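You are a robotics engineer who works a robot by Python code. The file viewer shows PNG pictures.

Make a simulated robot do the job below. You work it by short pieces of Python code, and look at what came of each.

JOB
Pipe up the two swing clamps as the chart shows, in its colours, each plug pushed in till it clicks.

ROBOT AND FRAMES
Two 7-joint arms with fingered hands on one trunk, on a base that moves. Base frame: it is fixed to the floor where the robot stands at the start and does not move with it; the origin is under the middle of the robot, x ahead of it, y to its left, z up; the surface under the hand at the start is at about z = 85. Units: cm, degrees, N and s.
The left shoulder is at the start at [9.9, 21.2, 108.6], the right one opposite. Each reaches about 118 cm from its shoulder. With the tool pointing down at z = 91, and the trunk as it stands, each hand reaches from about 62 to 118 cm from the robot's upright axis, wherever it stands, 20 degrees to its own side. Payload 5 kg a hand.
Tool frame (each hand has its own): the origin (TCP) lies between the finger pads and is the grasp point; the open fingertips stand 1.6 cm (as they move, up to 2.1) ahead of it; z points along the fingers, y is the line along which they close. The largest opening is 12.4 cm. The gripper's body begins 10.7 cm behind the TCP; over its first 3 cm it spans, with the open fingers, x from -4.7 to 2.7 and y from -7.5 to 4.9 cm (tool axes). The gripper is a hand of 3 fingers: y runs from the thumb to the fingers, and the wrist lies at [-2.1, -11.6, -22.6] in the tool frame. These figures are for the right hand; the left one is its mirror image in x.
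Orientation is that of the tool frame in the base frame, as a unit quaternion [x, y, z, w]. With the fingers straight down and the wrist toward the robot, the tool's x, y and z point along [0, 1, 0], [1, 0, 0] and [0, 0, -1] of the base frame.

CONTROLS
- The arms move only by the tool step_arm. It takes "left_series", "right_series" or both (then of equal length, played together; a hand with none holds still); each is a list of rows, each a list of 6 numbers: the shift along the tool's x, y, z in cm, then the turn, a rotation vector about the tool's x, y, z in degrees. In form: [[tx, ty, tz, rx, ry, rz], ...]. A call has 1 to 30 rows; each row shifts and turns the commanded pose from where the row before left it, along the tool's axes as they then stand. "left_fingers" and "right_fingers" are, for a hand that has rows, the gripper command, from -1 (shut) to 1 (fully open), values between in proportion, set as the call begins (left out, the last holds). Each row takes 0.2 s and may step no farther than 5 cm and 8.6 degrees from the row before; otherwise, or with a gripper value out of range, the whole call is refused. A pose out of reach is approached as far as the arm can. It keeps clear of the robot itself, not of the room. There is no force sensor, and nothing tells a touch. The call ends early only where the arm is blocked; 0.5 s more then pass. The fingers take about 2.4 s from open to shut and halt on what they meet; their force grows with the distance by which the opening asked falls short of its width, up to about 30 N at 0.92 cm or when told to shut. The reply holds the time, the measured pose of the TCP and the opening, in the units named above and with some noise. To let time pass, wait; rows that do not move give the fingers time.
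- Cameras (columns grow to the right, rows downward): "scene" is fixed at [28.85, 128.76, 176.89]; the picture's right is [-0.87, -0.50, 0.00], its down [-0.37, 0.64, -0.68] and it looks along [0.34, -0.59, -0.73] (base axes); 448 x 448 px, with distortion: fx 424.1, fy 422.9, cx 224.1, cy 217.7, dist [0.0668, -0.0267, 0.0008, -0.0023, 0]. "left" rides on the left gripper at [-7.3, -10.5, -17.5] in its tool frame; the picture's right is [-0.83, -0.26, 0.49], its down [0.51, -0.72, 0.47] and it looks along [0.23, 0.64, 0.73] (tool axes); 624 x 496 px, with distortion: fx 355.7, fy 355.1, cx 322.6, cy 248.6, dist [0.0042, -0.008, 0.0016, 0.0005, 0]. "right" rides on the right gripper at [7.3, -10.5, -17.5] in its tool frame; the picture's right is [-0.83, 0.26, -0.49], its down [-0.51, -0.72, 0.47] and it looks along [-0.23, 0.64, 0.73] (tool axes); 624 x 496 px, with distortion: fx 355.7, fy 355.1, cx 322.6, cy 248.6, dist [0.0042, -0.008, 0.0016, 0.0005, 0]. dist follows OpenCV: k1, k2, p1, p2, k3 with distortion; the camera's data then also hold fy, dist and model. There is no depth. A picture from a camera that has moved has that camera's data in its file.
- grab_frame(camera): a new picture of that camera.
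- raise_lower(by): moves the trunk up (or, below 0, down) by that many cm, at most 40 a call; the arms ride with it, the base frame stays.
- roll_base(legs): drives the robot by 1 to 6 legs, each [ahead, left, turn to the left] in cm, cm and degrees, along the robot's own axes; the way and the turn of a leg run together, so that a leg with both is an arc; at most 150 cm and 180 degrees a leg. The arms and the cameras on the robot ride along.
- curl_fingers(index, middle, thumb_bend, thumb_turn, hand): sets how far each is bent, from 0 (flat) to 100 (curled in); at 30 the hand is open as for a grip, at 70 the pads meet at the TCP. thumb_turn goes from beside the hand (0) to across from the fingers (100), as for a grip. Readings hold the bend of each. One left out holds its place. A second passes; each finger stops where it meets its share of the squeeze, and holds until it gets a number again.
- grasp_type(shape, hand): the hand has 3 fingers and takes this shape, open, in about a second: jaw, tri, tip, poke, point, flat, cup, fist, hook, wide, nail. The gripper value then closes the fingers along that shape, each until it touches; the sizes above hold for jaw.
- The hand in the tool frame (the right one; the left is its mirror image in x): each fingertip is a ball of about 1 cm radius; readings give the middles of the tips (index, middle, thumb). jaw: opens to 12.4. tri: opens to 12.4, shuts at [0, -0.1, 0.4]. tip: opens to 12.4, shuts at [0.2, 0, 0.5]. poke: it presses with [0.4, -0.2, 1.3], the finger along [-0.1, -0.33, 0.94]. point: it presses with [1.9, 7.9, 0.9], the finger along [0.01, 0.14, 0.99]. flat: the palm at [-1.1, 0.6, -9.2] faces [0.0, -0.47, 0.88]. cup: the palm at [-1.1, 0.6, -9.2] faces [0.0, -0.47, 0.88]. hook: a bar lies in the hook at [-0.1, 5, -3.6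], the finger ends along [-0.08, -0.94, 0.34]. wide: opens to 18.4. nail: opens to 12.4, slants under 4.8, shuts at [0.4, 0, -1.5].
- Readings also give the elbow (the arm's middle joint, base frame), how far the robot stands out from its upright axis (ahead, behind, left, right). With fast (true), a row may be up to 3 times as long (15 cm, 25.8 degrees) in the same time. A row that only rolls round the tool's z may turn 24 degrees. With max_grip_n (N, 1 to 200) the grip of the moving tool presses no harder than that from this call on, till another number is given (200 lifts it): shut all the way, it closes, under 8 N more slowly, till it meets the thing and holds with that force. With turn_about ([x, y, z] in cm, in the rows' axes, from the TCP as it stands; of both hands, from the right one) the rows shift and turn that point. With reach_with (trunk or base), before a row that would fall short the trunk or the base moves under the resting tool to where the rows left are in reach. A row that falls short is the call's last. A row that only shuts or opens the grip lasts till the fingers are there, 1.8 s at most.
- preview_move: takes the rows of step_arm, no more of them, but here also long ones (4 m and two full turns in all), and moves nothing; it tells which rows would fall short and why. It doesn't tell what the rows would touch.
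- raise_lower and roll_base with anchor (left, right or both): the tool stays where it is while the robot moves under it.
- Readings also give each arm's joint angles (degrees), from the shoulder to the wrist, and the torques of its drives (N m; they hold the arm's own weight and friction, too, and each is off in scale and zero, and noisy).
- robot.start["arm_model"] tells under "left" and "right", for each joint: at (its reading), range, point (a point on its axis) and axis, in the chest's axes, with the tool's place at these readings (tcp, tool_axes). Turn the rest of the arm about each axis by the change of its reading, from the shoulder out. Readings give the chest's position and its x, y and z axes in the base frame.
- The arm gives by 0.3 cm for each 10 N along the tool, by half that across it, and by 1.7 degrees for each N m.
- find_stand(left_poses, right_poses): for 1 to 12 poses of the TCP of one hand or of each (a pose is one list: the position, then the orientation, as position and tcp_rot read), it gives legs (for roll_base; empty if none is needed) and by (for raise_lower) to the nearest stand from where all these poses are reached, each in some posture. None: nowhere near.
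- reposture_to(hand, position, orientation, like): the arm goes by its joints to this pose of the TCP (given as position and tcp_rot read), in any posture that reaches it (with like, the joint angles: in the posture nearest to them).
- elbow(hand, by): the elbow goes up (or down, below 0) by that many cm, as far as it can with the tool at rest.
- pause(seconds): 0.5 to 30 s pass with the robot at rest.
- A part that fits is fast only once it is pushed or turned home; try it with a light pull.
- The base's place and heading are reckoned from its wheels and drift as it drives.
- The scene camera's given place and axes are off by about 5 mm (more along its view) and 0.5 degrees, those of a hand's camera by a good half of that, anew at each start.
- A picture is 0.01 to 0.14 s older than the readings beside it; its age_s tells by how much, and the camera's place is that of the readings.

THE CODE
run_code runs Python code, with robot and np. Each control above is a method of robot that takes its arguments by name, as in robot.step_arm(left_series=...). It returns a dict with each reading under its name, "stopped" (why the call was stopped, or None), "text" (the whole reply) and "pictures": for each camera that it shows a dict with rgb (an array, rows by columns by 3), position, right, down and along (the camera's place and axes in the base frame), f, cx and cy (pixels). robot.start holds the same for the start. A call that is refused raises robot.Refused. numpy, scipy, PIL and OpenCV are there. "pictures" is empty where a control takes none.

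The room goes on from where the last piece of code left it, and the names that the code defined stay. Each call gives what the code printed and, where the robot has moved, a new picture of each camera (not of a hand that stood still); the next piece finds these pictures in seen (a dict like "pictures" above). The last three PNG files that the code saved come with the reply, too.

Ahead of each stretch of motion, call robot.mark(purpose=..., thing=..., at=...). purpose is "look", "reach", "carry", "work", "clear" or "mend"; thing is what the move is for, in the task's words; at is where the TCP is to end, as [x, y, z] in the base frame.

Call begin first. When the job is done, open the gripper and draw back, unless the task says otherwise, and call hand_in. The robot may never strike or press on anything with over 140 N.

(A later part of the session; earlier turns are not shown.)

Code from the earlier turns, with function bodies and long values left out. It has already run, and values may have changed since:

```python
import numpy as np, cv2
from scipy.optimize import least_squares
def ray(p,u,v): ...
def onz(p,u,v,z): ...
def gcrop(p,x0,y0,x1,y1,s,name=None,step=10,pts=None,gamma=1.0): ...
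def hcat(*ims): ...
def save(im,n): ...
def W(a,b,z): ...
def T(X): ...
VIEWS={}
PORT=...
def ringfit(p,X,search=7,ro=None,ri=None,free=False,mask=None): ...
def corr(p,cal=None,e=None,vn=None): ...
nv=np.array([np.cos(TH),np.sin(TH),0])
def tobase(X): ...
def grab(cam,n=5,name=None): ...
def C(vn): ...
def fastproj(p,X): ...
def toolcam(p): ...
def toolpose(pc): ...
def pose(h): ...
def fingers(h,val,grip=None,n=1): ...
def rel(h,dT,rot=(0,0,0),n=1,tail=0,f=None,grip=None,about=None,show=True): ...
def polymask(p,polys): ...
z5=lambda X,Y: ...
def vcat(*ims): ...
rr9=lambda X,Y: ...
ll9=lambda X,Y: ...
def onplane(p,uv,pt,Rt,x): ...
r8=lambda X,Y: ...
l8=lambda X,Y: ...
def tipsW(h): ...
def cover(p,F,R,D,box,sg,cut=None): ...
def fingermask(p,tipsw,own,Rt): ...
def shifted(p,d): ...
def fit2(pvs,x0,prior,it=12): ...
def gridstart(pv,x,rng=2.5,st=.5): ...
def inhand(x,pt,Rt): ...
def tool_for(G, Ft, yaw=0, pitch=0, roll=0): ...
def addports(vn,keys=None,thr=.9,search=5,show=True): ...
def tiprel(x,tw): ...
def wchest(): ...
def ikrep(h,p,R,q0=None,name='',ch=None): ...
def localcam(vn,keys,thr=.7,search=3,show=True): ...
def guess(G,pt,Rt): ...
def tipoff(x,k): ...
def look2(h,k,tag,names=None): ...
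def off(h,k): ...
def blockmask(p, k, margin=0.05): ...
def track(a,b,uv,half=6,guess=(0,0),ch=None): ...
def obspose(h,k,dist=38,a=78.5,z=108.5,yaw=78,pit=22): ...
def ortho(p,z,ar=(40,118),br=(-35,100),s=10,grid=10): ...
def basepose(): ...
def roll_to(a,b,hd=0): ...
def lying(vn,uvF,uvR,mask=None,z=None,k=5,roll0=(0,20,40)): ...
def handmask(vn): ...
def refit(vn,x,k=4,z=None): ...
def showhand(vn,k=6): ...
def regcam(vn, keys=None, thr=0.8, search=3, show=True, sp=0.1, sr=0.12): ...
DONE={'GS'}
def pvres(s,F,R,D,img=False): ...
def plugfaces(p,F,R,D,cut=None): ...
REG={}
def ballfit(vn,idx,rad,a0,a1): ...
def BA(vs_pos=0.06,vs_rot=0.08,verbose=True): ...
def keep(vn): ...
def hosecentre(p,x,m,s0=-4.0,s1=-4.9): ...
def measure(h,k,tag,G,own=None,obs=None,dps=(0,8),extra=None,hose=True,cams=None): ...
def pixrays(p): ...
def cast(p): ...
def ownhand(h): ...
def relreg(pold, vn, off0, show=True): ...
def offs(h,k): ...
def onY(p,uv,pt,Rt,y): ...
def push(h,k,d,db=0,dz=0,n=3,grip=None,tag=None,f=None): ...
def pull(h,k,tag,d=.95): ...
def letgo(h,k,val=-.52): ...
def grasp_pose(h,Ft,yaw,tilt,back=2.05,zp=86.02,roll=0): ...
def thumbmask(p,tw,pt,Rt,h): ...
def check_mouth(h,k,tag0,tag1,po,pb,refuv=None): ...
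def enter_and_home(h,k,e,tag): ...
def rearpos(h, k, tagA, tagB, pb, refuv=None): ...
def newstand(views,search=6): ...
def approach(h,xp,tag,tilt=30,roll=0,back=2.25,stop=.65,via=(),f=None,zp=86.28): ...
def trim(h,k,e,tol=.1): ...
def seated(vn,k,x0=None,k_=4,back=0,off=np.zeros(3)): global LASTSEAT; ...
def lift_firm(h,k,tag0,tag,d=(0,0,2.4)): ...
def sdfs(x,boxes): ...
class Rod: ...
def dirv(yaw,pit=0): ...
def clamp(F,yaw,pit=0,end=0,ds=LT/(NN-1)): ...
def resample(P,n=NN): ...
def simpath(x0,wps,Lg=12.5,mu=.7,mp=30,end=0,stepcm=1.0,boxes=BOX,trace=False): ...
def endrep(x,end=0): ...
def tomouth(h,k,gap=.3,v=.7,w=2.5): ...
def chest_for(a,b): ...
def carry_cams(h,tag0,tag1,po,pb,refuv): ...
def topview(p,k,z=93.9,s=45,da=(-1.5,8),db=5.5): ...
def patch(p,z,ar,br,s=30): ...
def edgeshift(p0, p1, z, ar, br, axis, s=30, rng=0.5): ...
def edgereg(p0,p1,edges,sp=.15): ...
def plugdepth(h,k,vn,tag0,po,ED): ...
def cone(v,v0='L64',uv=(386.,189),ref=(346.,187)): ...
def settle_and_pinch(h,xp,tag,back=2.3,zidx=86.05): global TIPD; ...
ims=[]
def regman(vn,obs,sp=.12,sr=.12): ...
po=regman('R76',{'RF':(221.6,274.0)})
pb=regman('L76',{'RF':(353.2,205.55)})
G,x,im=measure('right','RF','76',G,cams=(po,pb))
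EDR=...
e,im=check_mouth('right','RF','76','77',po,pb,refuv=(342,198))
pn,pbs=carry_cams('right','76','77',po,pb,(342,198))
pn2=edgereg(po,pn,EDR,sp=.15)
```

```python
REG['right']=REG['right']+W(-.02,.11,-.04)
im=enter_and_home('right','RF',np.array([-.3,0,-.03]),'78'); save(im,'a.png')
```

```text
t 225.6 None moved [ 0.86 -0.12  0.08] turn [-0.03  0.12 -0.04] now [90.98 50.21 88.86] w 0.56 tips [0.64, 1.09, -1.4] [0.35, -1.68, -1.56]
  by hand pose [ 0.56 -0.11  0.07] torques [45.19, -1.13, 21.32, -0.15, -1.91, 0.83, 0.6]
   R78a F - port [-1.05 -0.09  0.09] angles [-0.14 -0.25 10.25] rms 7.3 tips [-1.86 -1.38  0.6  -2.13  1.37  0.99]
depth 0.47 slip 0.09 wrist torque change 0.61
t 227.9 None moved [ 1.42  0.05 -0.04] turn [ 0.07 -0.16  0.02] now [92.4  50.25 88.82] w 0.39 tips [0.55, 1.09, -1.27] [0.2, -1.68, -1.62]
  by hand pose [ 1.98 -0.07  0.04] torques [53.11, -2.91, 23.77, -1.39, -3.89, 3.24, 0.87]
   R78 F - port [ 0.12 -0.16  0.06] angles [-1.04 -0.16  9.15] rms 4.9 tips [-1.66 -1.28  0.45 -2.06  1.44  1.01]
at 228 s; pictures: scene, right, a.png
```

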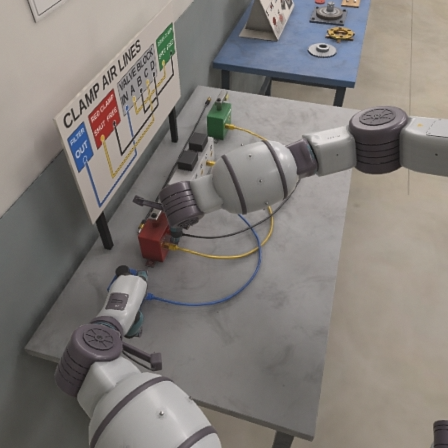

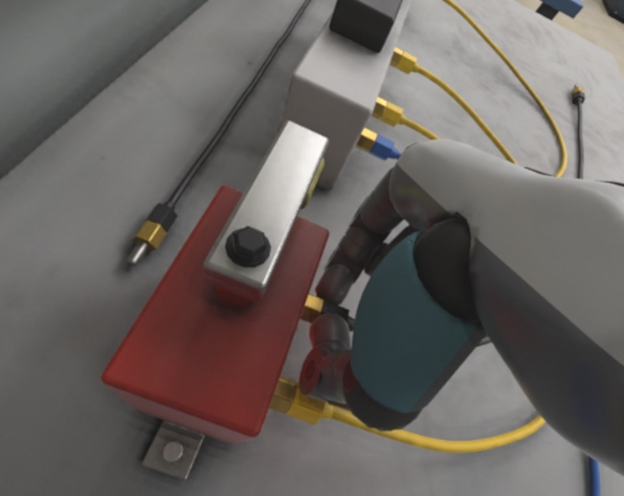

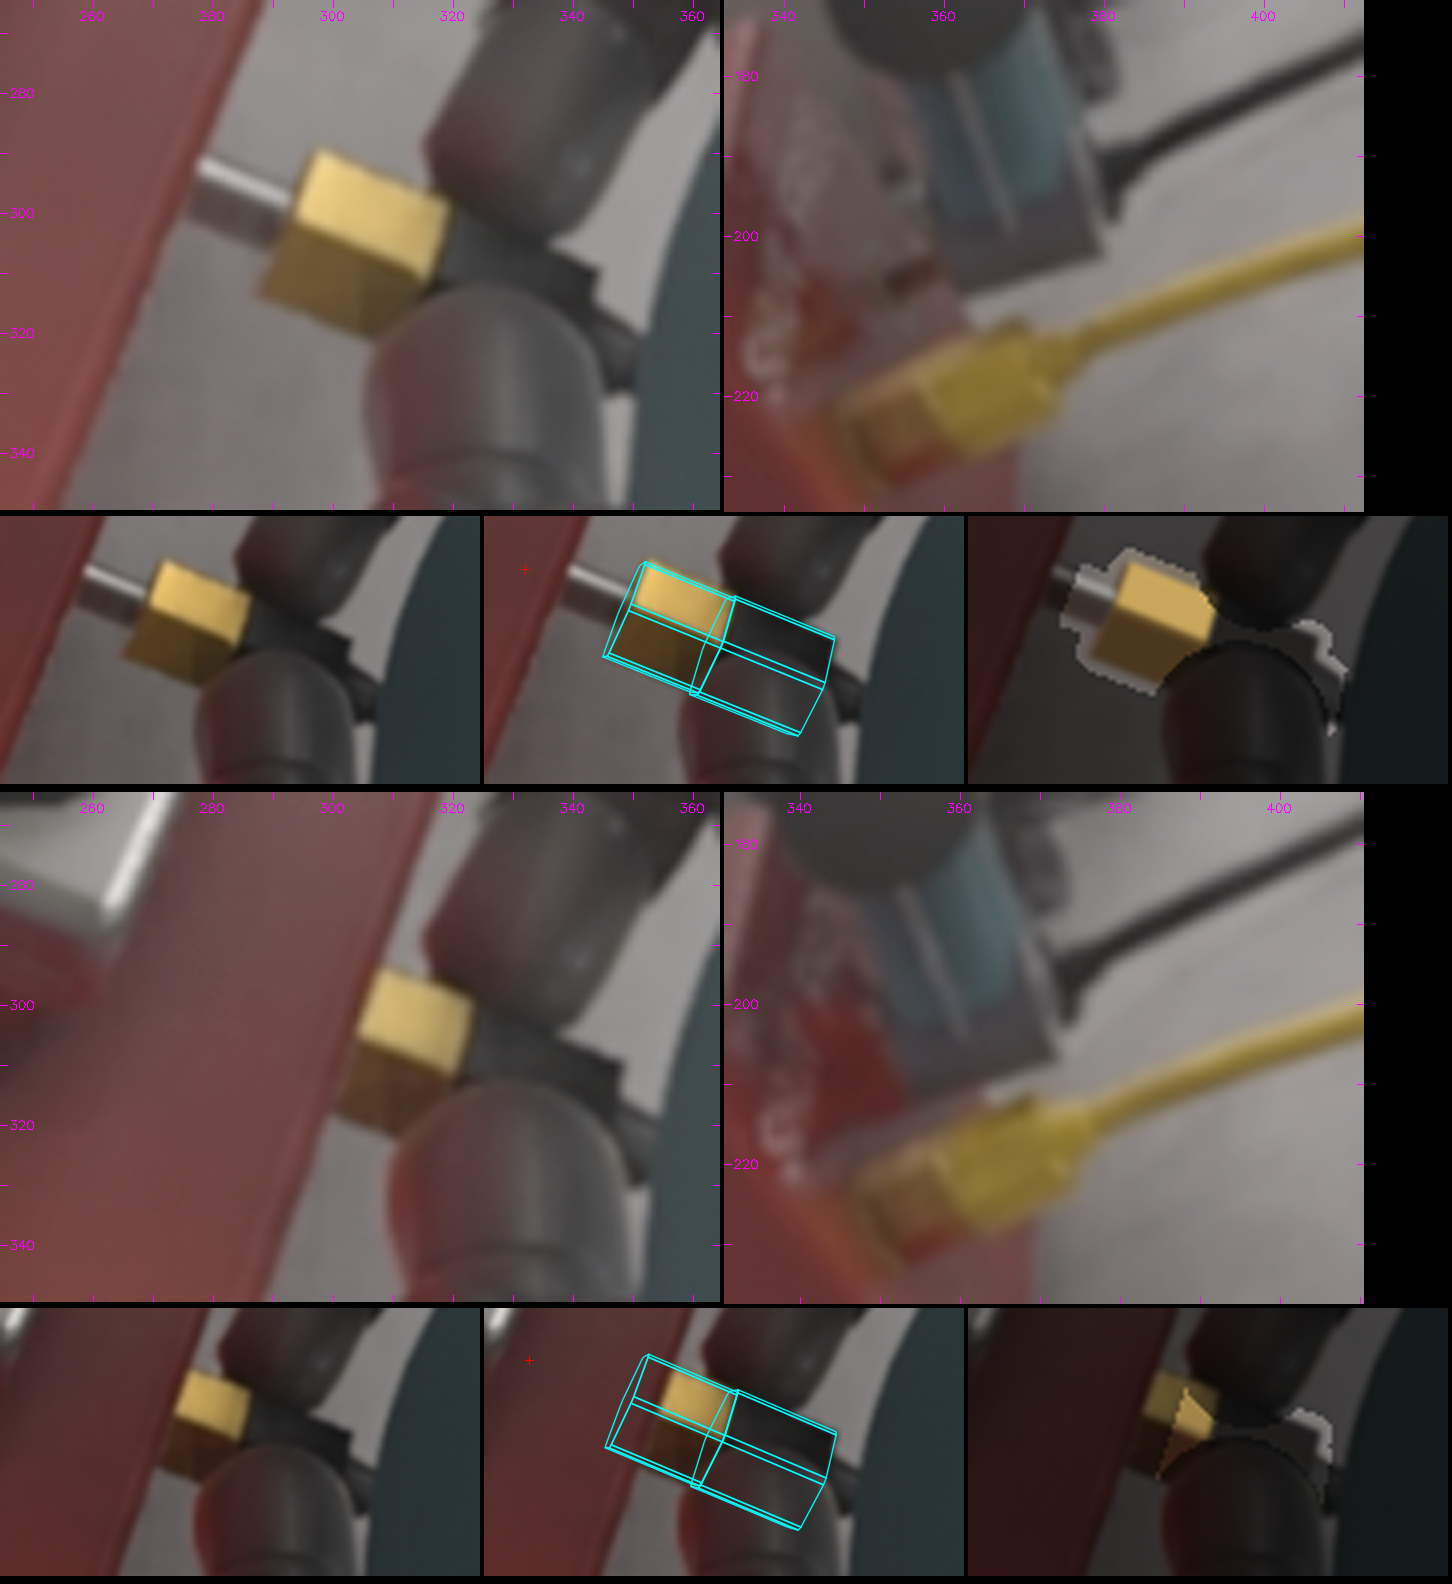

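```python
EOFF=np.array([-.05,.13,-.04]); EDR2=[e for i,e in enumerate(EDR) if i!=2]
x,ima=plugdepth('right','RF','R78','76',po,EDR2)
r=rel('right',(.25,0,0),n=1,tail=1); im0=look2('right','RF','79'); x,imb=plugdepth('right','RF','R79','76',po,EDR2)
def cone2(v0,v1,uv,ref,sz=(7,6)):
    return track(VIEWS[v0],VIEWS[v1],np.array(uv,float),sz)-track(VIEWS[v0],VIEWS[v1],np.array(ref,float),(9,7))
print('cone against the yellow plug',cone2('L78','L79',(381,195),(368,219),(7,6))); save(vcat(im0,ima,imb),'a.png')
```

```text
edge shifts [-0.03 -0.12  0.1  -0.06] camera change [-0.07  0.05 -0.09] left [ 0.02 -0.01  0.   -0.02]
   R78 F - port [0.02 0.02 0.03] angles [-0.82 -2.85 10.29] rms 5.3 tips [-1.68 -1.39  0.3  -2.1   1.33  0.85] tq [53.11, -2.91, 23.77, -1.39, -3.89, 3.24, 0.87]
t 228.4 None moved [ 0.07  0.1  -0.12] turn [-0.02 -0.03 -0.23] now [92.47 50.35 88.7 ] w 0.36 tips [0.55, 1.09, -1.27] [-0.09, -1.62, -1.74]
edge shifts [0.07 0.05 0.01 0.04] camera change [-0.01 -0.05  0.01] left [ 0.02 -0.    0.   -0.02]
   R79 F - port [0.02 0.02 0.02] angles [-0.23 -1.65  9.42] rms 4.2 tips [-1.57 -1.37  0.33 -2.25  1.3   0.94] tq [53.88, -2.3, 24.23, -2.43, -4.31, 3.93, 0.98]
cone against the yellow plug [-0.03  0.1 ]
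at 228 s; pictures: scene, a.png
```

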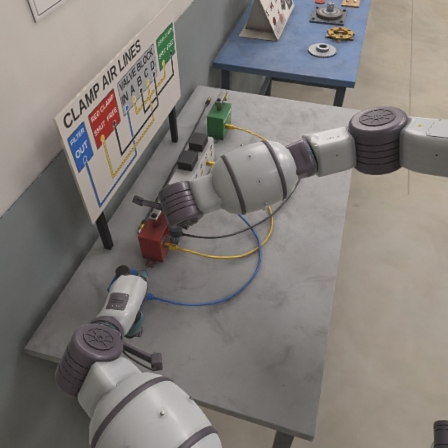

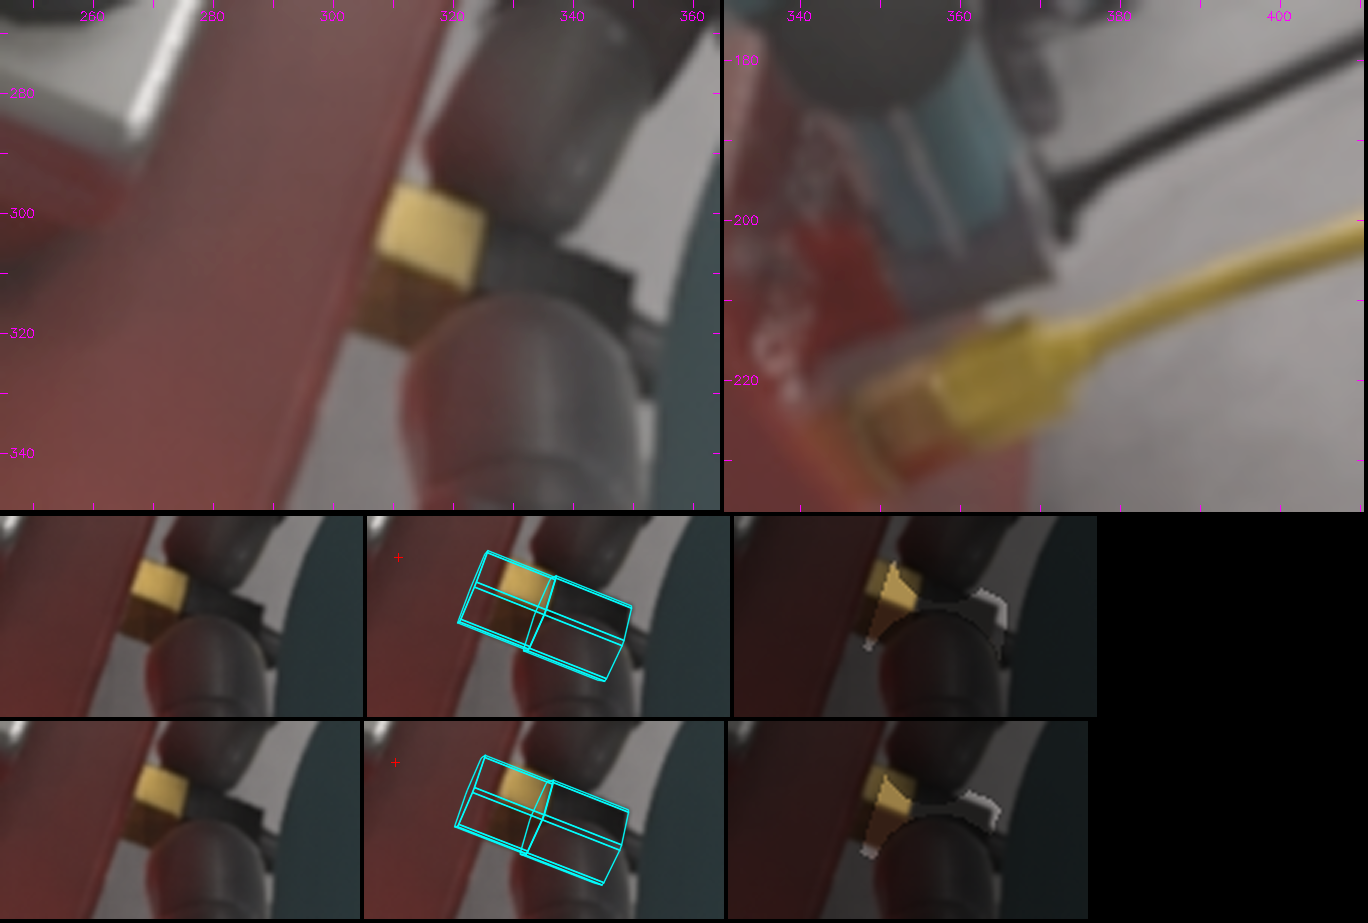

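```python
robot.mark(purpose='work',thing='light pull: the black plug in FREE of the red clamp',at=tobase(pose('right')[0]-.3*nv))
r=rel('right',(-1.1,0,0),n=4,tail=2); im0=look2('right','RF','80'); x,imb=plugdepth('right','RF','R80','76',po,EDR2)
print('cone against the yellow plug',cone2('L79','L80',(380,195),(368,219),(7,6))); save(vcat(im0,imb),'a.png')
grab('scene',6,'S80'); save(ortho(C('S80'),85.7,s=7),'b.png')
```

```text
t 230.0 None moved [-0.19  0.    0.01] turn [0.1  0.06 0.3 ] now [92.28 50.35 88.71] w 0.3 tips [0.55, 1.09, -1.27] [0.06, -1.62, -1.59]
edge shifts [ 0.03 -0.01  0.07  0.  ] camera change [-0.06 -0.02 -0.02] left [ 0.02 -0.    0.   -0.02]
   R80 F - port [-0.01  0.06  0.03] angles [-0.89 -1.15 10.38] rms 3.5 tips [-1.74 -1.4   0.31 -2.28  1.27  0.81] tq [41.42, -0.77, 18.96, 1.16, -0.05, -0.95, 0.03]
cone against the yellow plug [0.78 0.69]
at 230 s; pictures: scene, left, a.png, b.png
```

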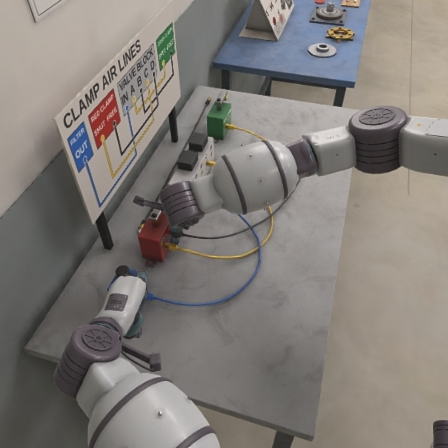

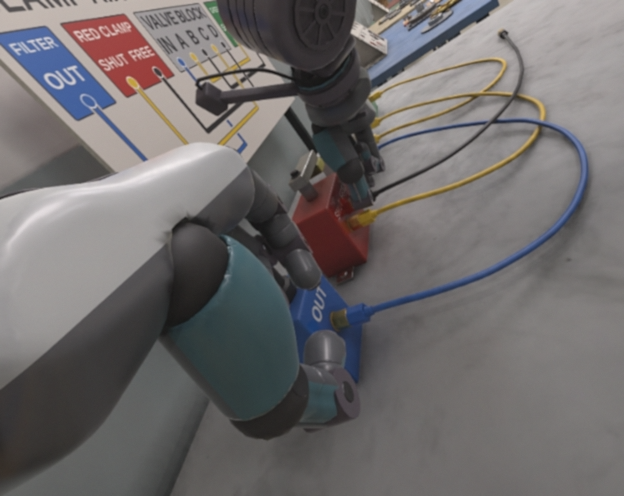

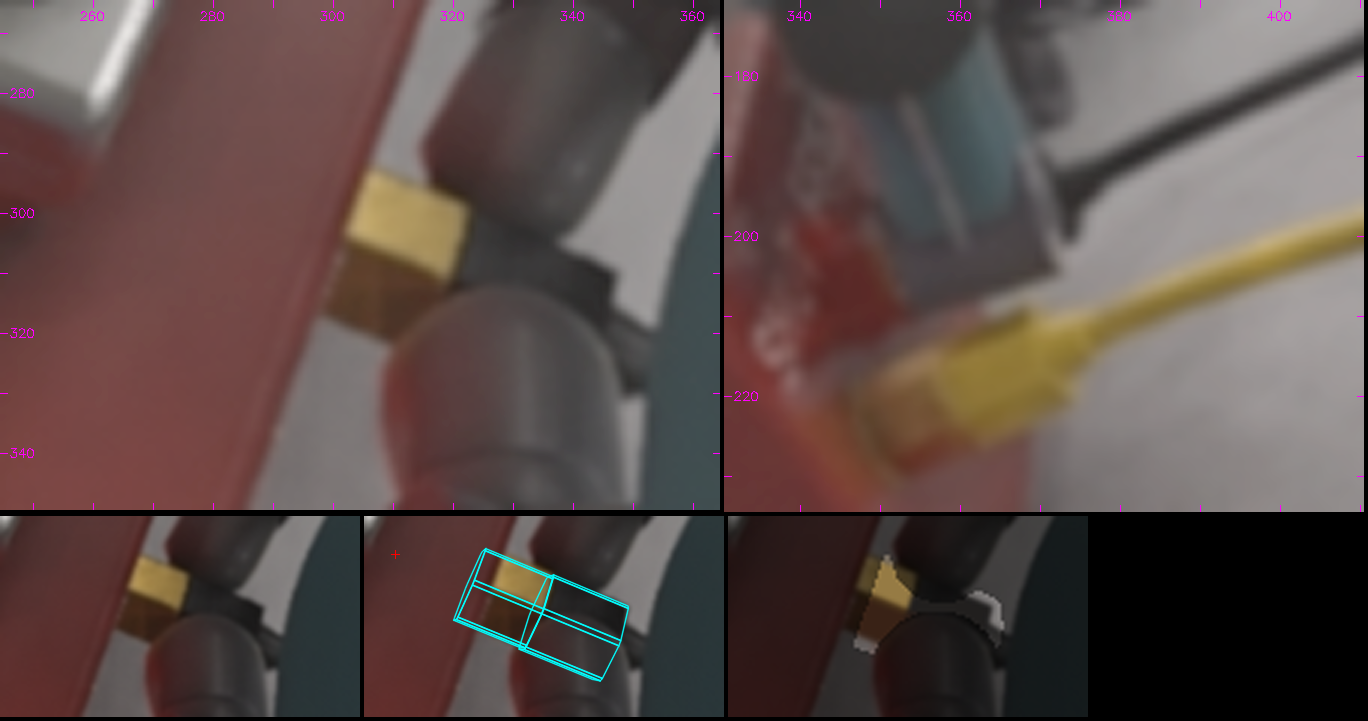

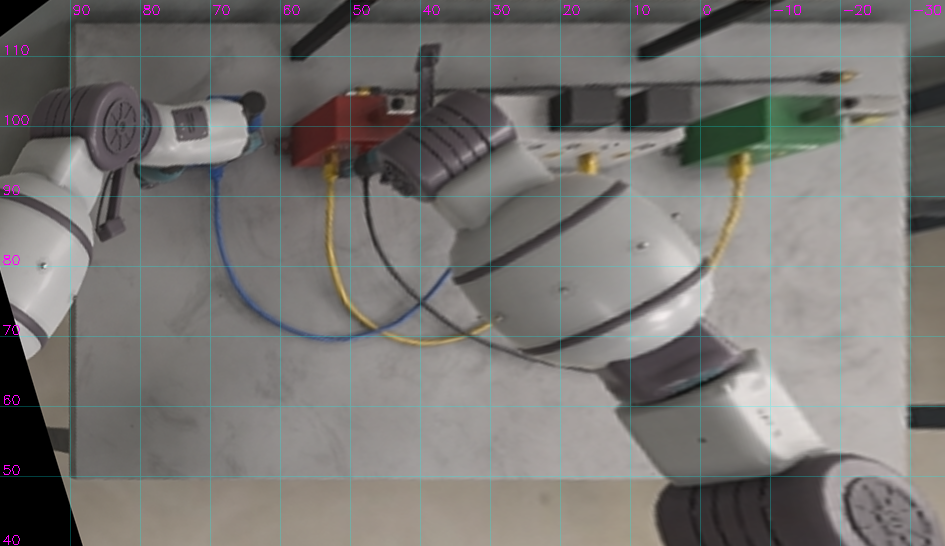

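```python
DONE.add('RF')
def silh(vn,h,x=0.,s=22,yr=(-22,12),zr=(-34,3),hv=None):
    p=C(vn); pt,Rt=toolpose(C(hv)); Y,Z=np.meshgrid(np.arange(yr[0],yr[1],1/s),np.arange(zr[0],zr[1],1/s))
    X=pt+np.stack([np.full_like(Y,x),Y,Z],-1)@Rt.T; uv=fastproj(p,X).astype(np.float32); im=cv2.remap(p['rgb'],uv[...,0],uv[...,1],cv2.INTER_CUBIC).copy()
    for y in range(yr[0],yr[1],2): c=int((y-yr[0])*s); cv2.line(im,(c,0),(c,im.shape[0]),(0,160,160) if y else (0,255,0),1); cv2.putText(im,str(y),(c+2,12),0,.4,(255,0,255),1)
    for z in range(zr[0],zr[1],2): c=int((z-zr[0])*s); cv2.line(im,(0,c),(im.shape[1],c),(0,160,160) if z else (0,255,0),1); cv2.putText(im,str(z),(2,c-2),0,.4,(255,0,255),1)
    print(vn,'view dir in tool',Rt.T@(pt-p['position'])/np.linalg.norm(pt-p['position'])); return im
save(hcat(silh('S73','right',0,hv='R73'),silh('S58','right',0,hv='R58')),'a.png')
save(hcat(VIEWS['L58']['rgb'],VIEWS['R73']['rgb']),'b.png')
print([v for v in VIEWS if v[0] in 'LR' and int(''.join(c for c in v if c.isdigit()) or 0)<14])
```

```text
S73 view dir in tool [-0.77  0.15  0.62]
S58 view dir in tool [-0.86  0.19  0.47]
['L0', 'R0', 'L1', 'R1', 'L2', 'R2', 'L3', 'R3', 'L4', 'R4', 'L5', 'R5', 'L6', 'R6', 'L7', 'R7', 'L8', 'R8', 'L9', 'R9', 'L10', 'R10', 'L11', 'R11', 'L12', 'R12', 'L13', 'R13', 'Lx', 'Rx']
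at 230 s; pictures: a.png, b.png
```

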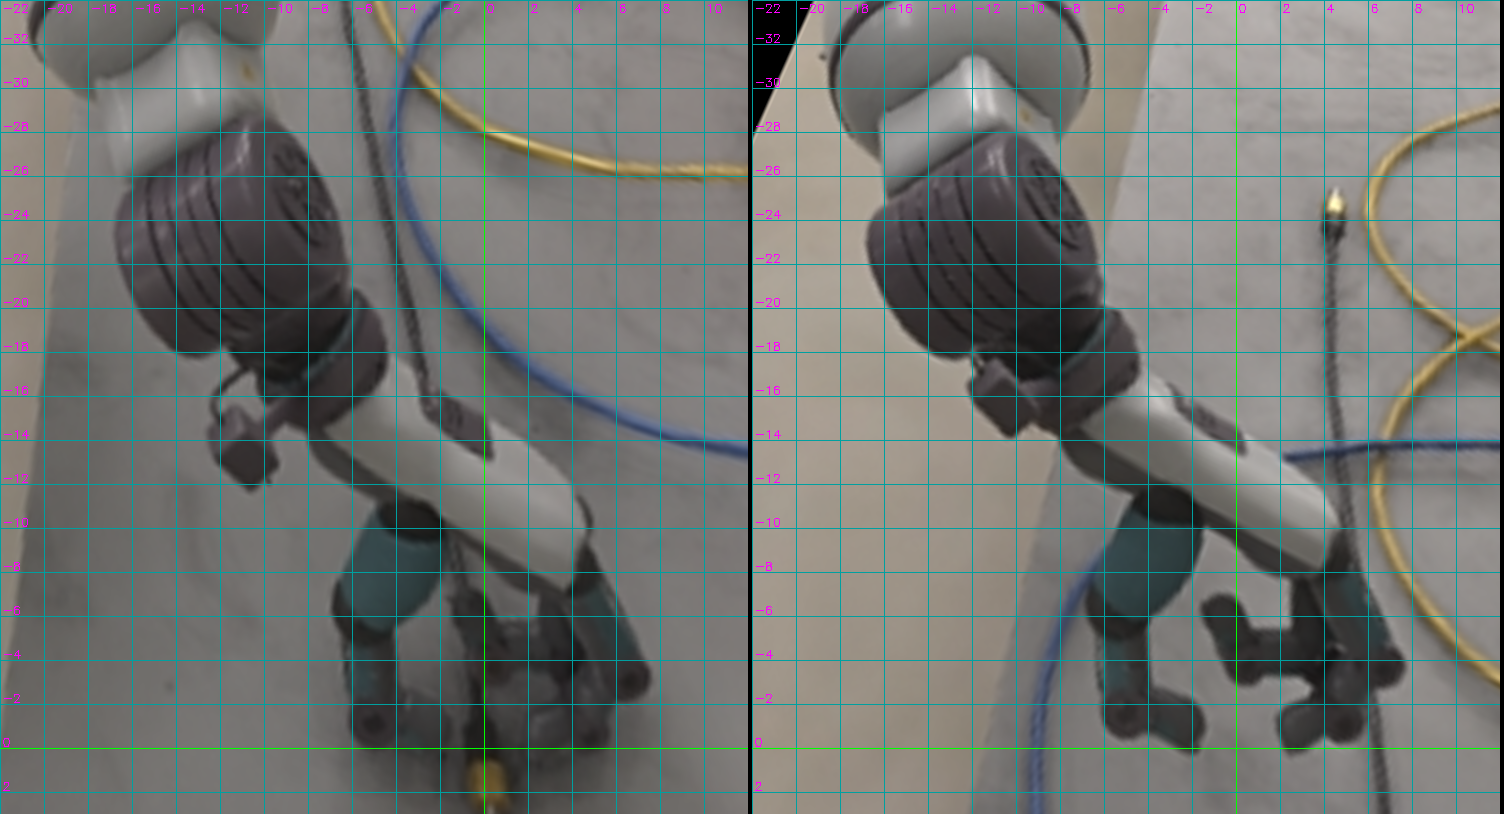

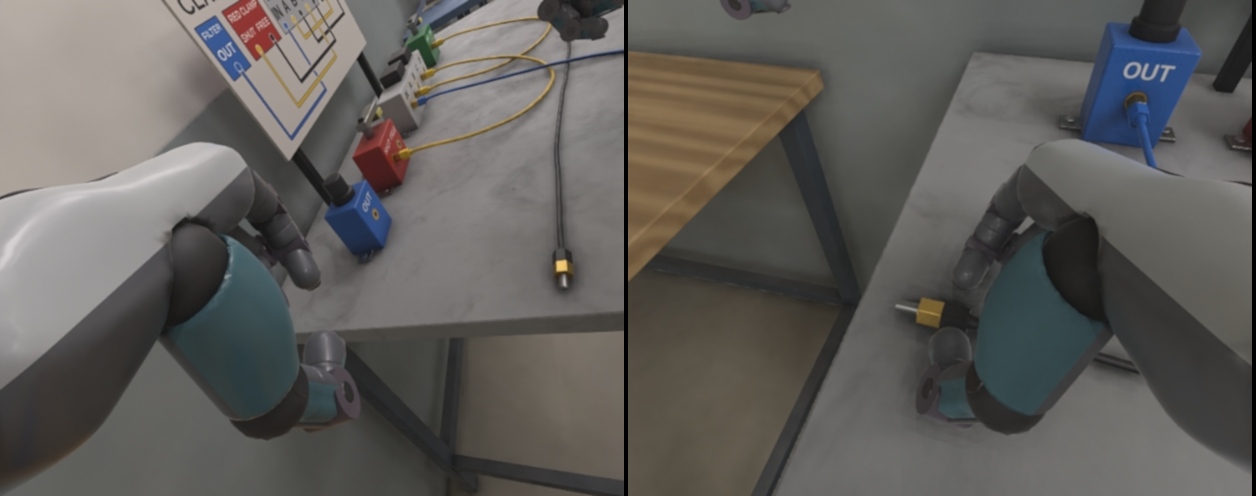

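```python
save(hcat(gcrop(VIEWS['R76'],280,190,420,420,4,gamma=.6),gcrop(VIEWS['L76'],350,100,430,215,8,gamma=.6)),'a.png')
save(hcat(gcrop(VIEWS['S80'],150,205,205,262,12,gamma=.7),gcrop(VIEWS['S57'],180,165,235,222,12,gamma=.7)),'b.png')
print([v for v in VIEWS if v[0]=='S'])
```

```text
['S0', 'S13', 'S14', 'S22', 'S33', 'S34', 'S38', 'S43', 'S51', 'S54', 'S57', 'S58', 'S73', 'S80']
at 230 s; pictures: a.png, b.png
```

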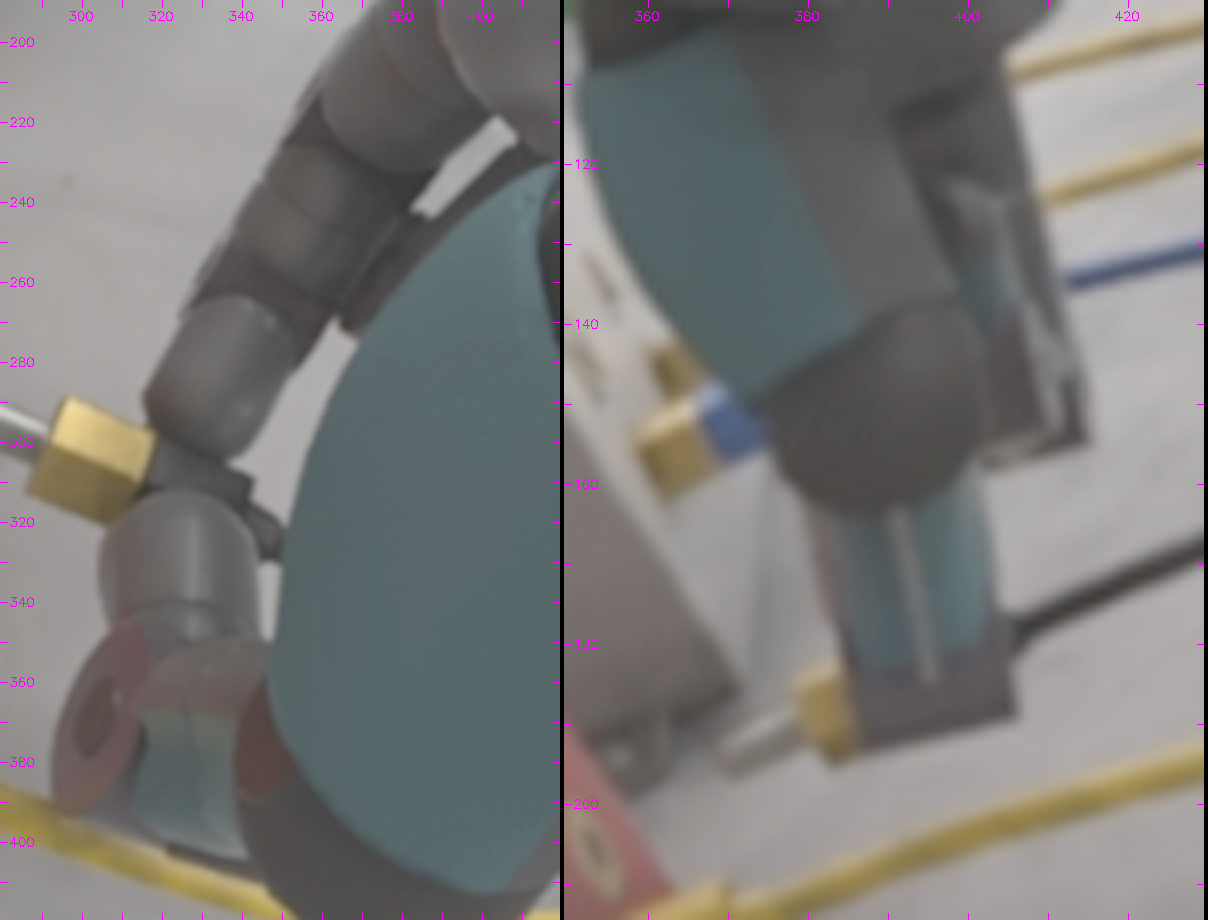

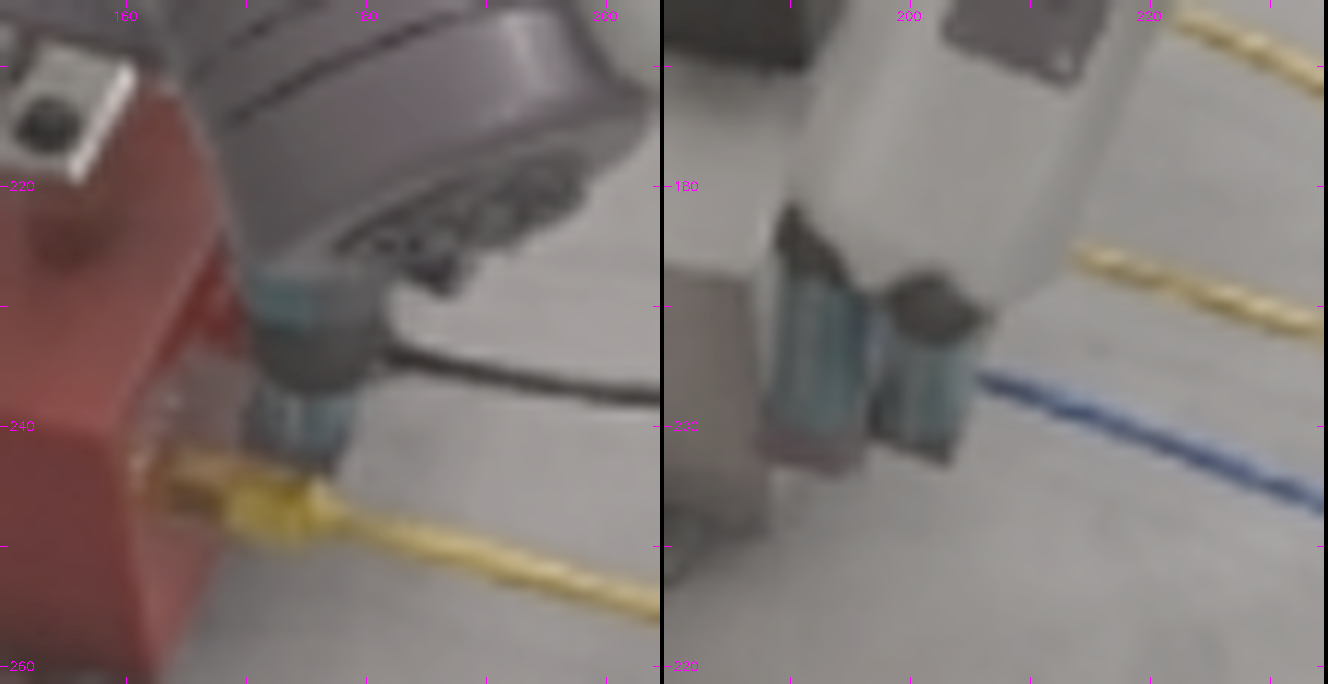

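```python
pt,Rt=toolpose(po); c0=Rt.T@(po['position']-pt)
def toolray(p,u,v,pt,Rt): 
    X=onz(p,u,v,80.); d=Rt.T@(X-p['position']); return Rt.T@(p['position']-pt),d/np.linalg.norm(d)
def atx(o,d,x): return o+d*(x-o[0])/d[0]
for x in (1.2,1.4,1.6,1.8):
    Cc=atx(*toolray(po,302.7,369,pt,Rt),x); e1=atx(*toolray(po,313.5,344.5,pt,Rt),x); e2=atx(*toolray(po,294,392,pt,Rt),x); r_=np.linalg.norm(e1-e2)/2
    th=np.linspace(0,2*np.pi,60); ring=Cc+r_*np.c_[0*th,np.cos(th),np.sin(th)]; uv=fastproj(pb,pt+ring@Rt.T); i=uv[:,1].argmax()
    print('cap x',x,'centre',Cc,'r %.2f'%r_,'lowest px in observer',uv[i])
print('plug axis in tool at the pinch',G['f']-2.15*G['R'][:,0], VIEWS['R76']['r']['right_fingertips'])
print({k:v for k,v in VIEWS['R76']['r'].items() if 'bend' in k or 'finger' in k})
```

```text
cap x 1.2 centre [ 1.2  -4.32 -2.35] r 1.14 lowest px in observer [386.37 194.69]
cap x 1.4 centre [ 1.4  -4.54 -2.87] r 1.10 lowest px in observer [383.39 191.43]
cap x 1.6 centre [ 1.6  -4.75 -3.38] r 1.06 lowest px in observer [380.49 188.12]
cap x 1.8 centre [ 1.8  -4.96 -3.9 ] r 1.02 lowest px in observer [377.41 184.76]
plug axis in tool at the pinch [ 0.28 -0.2  -0.7 ] [[0.64, 1.09, -1.4], [-1.15, -0.26, -7.13], [0.26, -1.85, -1.67]]
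{'left_bend': [71.0, 93.0, 50.0, 100.0], 'left_fingertips': [[-0.42, 2.58, -1.35], [1.3, -0.41, -5.69], [-0.31, -2.59, -1.61]], 'right_bend': [74.0, 100.0, 50.0, 100.0], 'right_fingertips': [[0.64, 1.09, -1.4], [-1.15, -0.26, -7.13], [0.26, -1.85, -1.67]]}
at 230 s; pictures: none, as the robot has not moved
```

```python
save(hcat(gcrop(VIEWS['S58'],0,120,130,250,5,gamma=.8),gcrop(VIEWS['S58'],150,0,260,130,5,gamma=.8)),'a.png')
save(hcat(gcrop(VIEWS['R54'],300,0,440,140,5,gamma=.8),gcrop(VIEWS['L58'],120,60,260,200,5,gamma=.8)),'b.png')
save(vcat(gcrop(VIEWS['Lx'],190,0,470,130,5,gamma=.8),hcat(*[cv2.resize(VIEWS[v]['rgb'],None,fx=.75,fy=.75) for v in ('L7','L14','R14')])),'c.png')
```

```text
at 230 s; pictures: a.png, b.png, c.png
```

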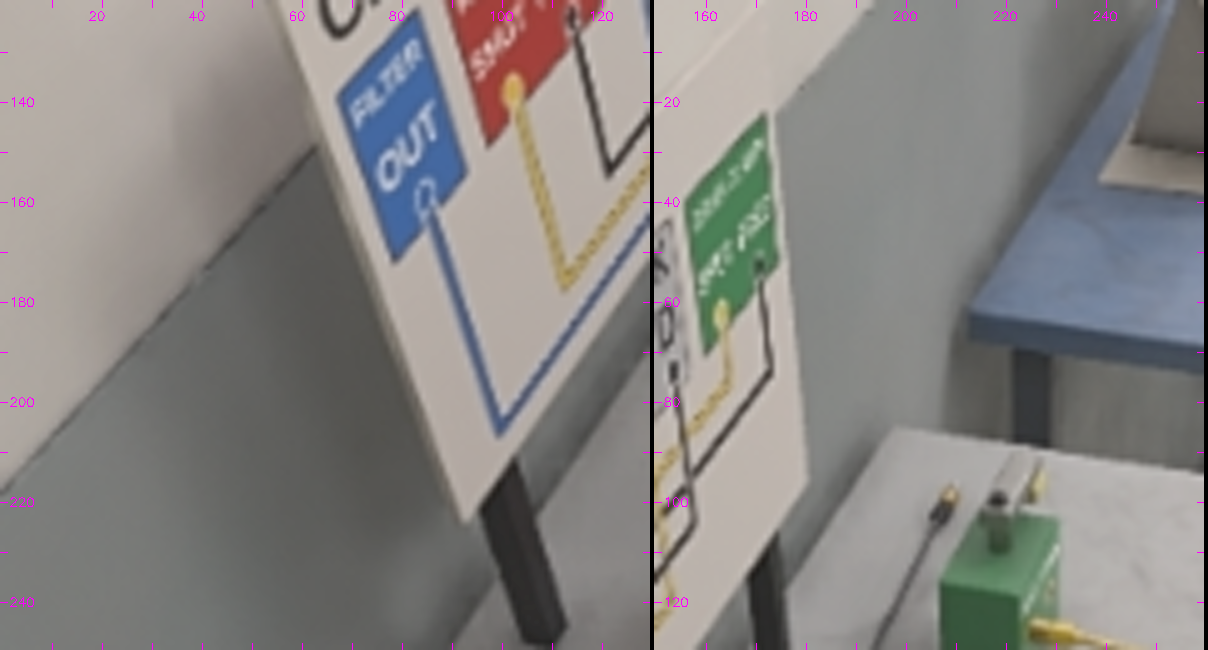

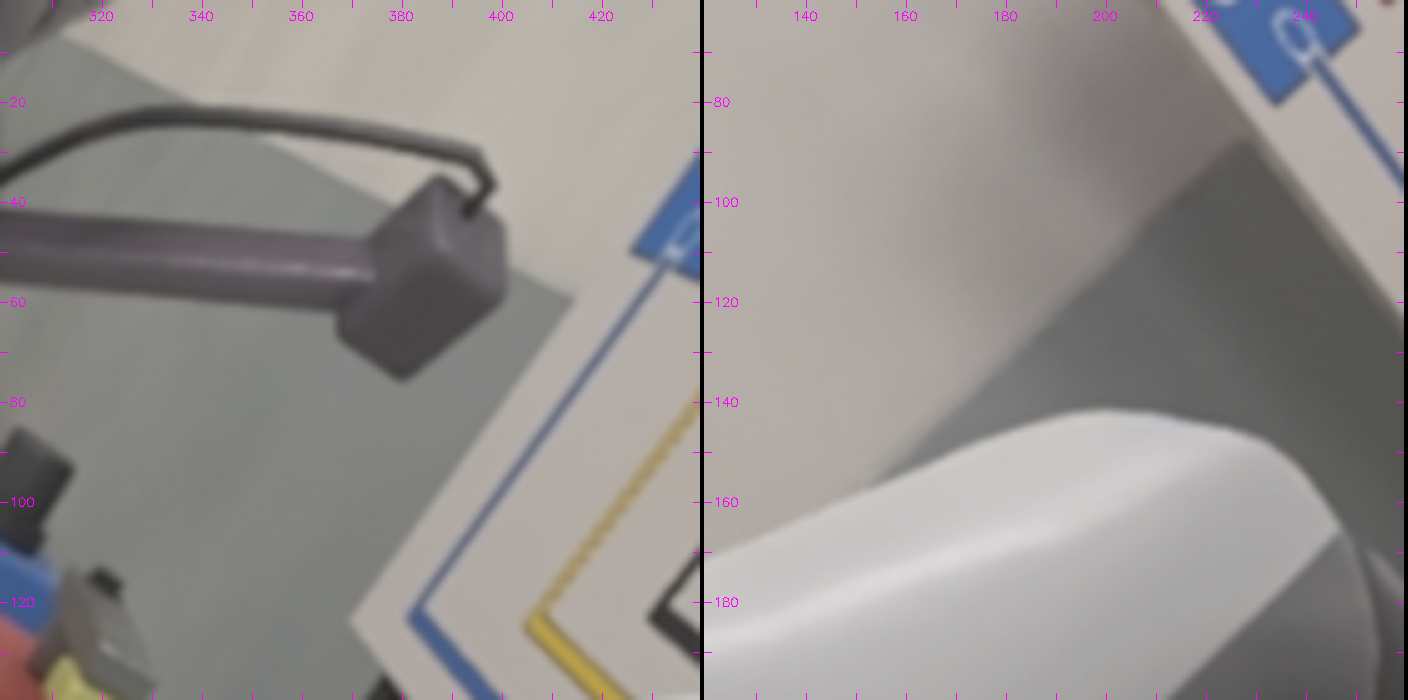

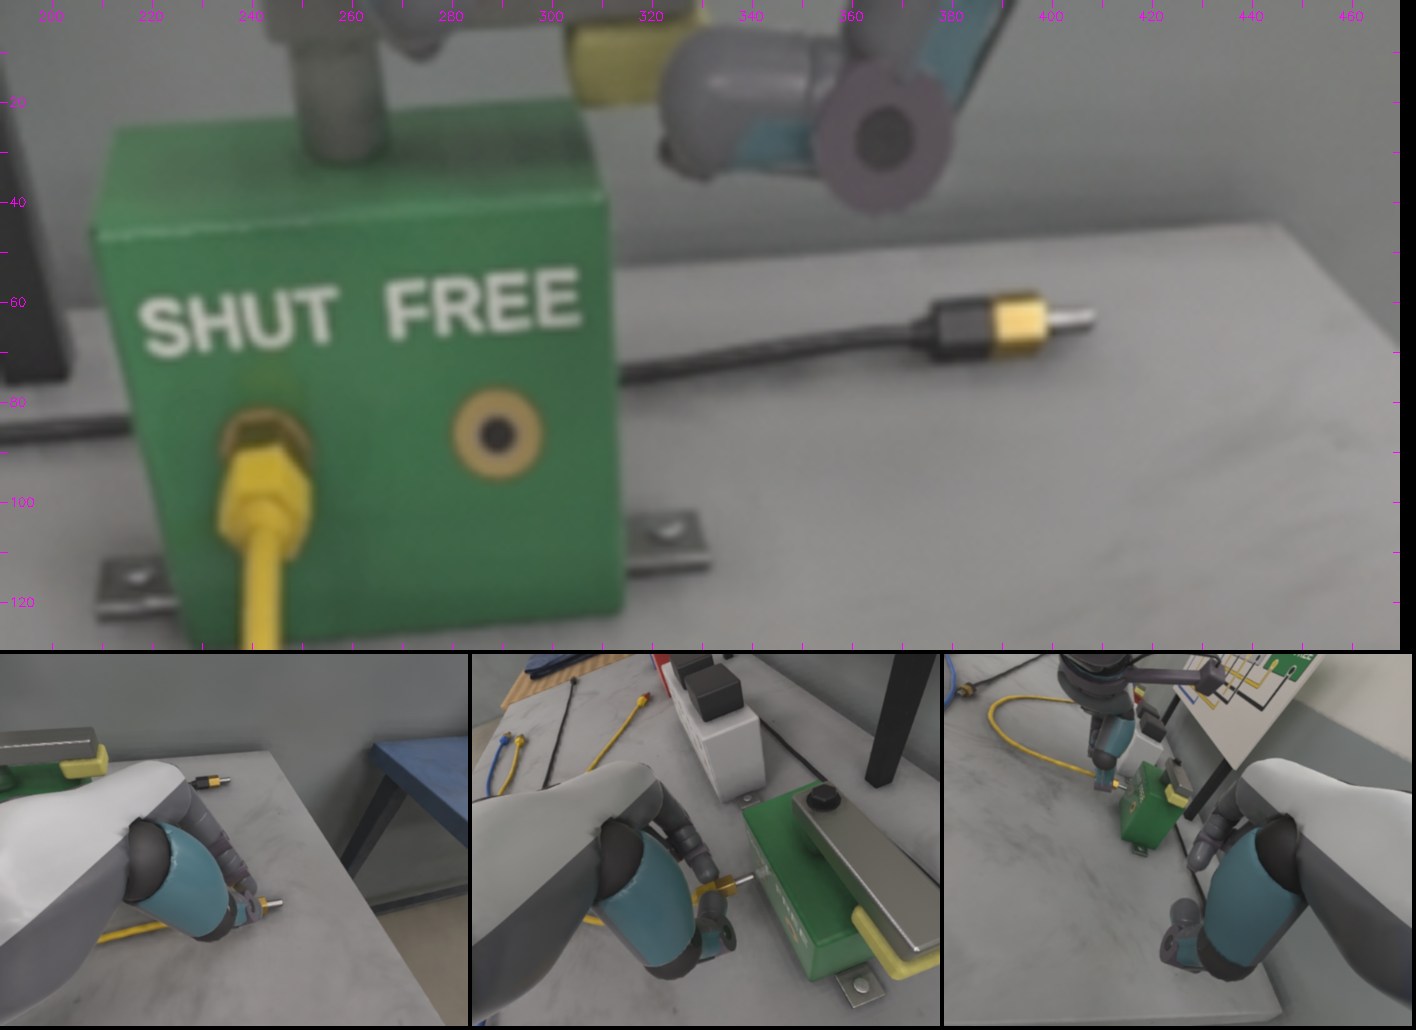

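```python
def rayT(vn,u,v):
    o,d=ray(C(vn),u,v); return T(o),T(d)
obs=[('S58',0,218),('S58',62,149),('S58',174,23),('S58',194,1),('R54',313,7.5),('R54',414,59.5),('L58',154,155.5),('L58',227,87.5)]
def resl(v):
    out=[]
    for vn,u,w_ in obs:
        o,d=rayT(vn,u,w_); P=np.array([v[0],0,v[1]]); e=np.array([v[2],1,0]); n=np.cross(d,e); out.append((P-o)@n/np.linalg.norm(n))
    return np.array(out)
s=least_squares(resl,[116,110,0]); print('paint line a,z,slope',s.x,s.fun)
x2,im=lying('Lx',(398.5,63.7),(375.5,65.5),roll0=(0,30),z=85.85); x3,im2=lying('S58',(209.7,98),(206,104),roll0=(0,30),z=85.85); x4,im3=lying('L7',(293,171),(262,173),roll0=(0,30),z=85.85)
print('back edge',T(onz(C('Lx'),445,44.5,85.1)),T(onz(C('Lx'),315,53.5,85.1)),T(onz(C('S58'),198,85,85.1)))
save(hcat(gcrop(VIEWS['L14'],380,140,624,480,2.5,step=20,gamma=.8),gcrop(VIEWS['R14'],220,100,400,280,4,step=20,gamma=.8)),'a.png'); save(vcat(im,im2,im3,gcrop(VIEWS['L7'],0,70,200,200,4,step=20)),'b.png')
```

```text
paint line a,z,slope [117.04 114.88   0.  ] [ 0.18 -0.   -0.14  0.03  0.19  0.04 -0.1  -0.18]
Lx lying [107.05 -20.87  85.85 -88.35   0.    -1.61] rms 4.4
S58 lying [106.95 -20.22  85.85 -88.26   0.    71.93] rms 8.4
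L7 lying [106.81 -20.73  85.85 -87.64   0.     0.23] rms 5.3
back edge [114.99 -30.82  85.1 ] [115.22 -10.34  85.1 ] [114.79 -30.17  85.1 ]
at 230 s; pictures: a.png, b.png
```

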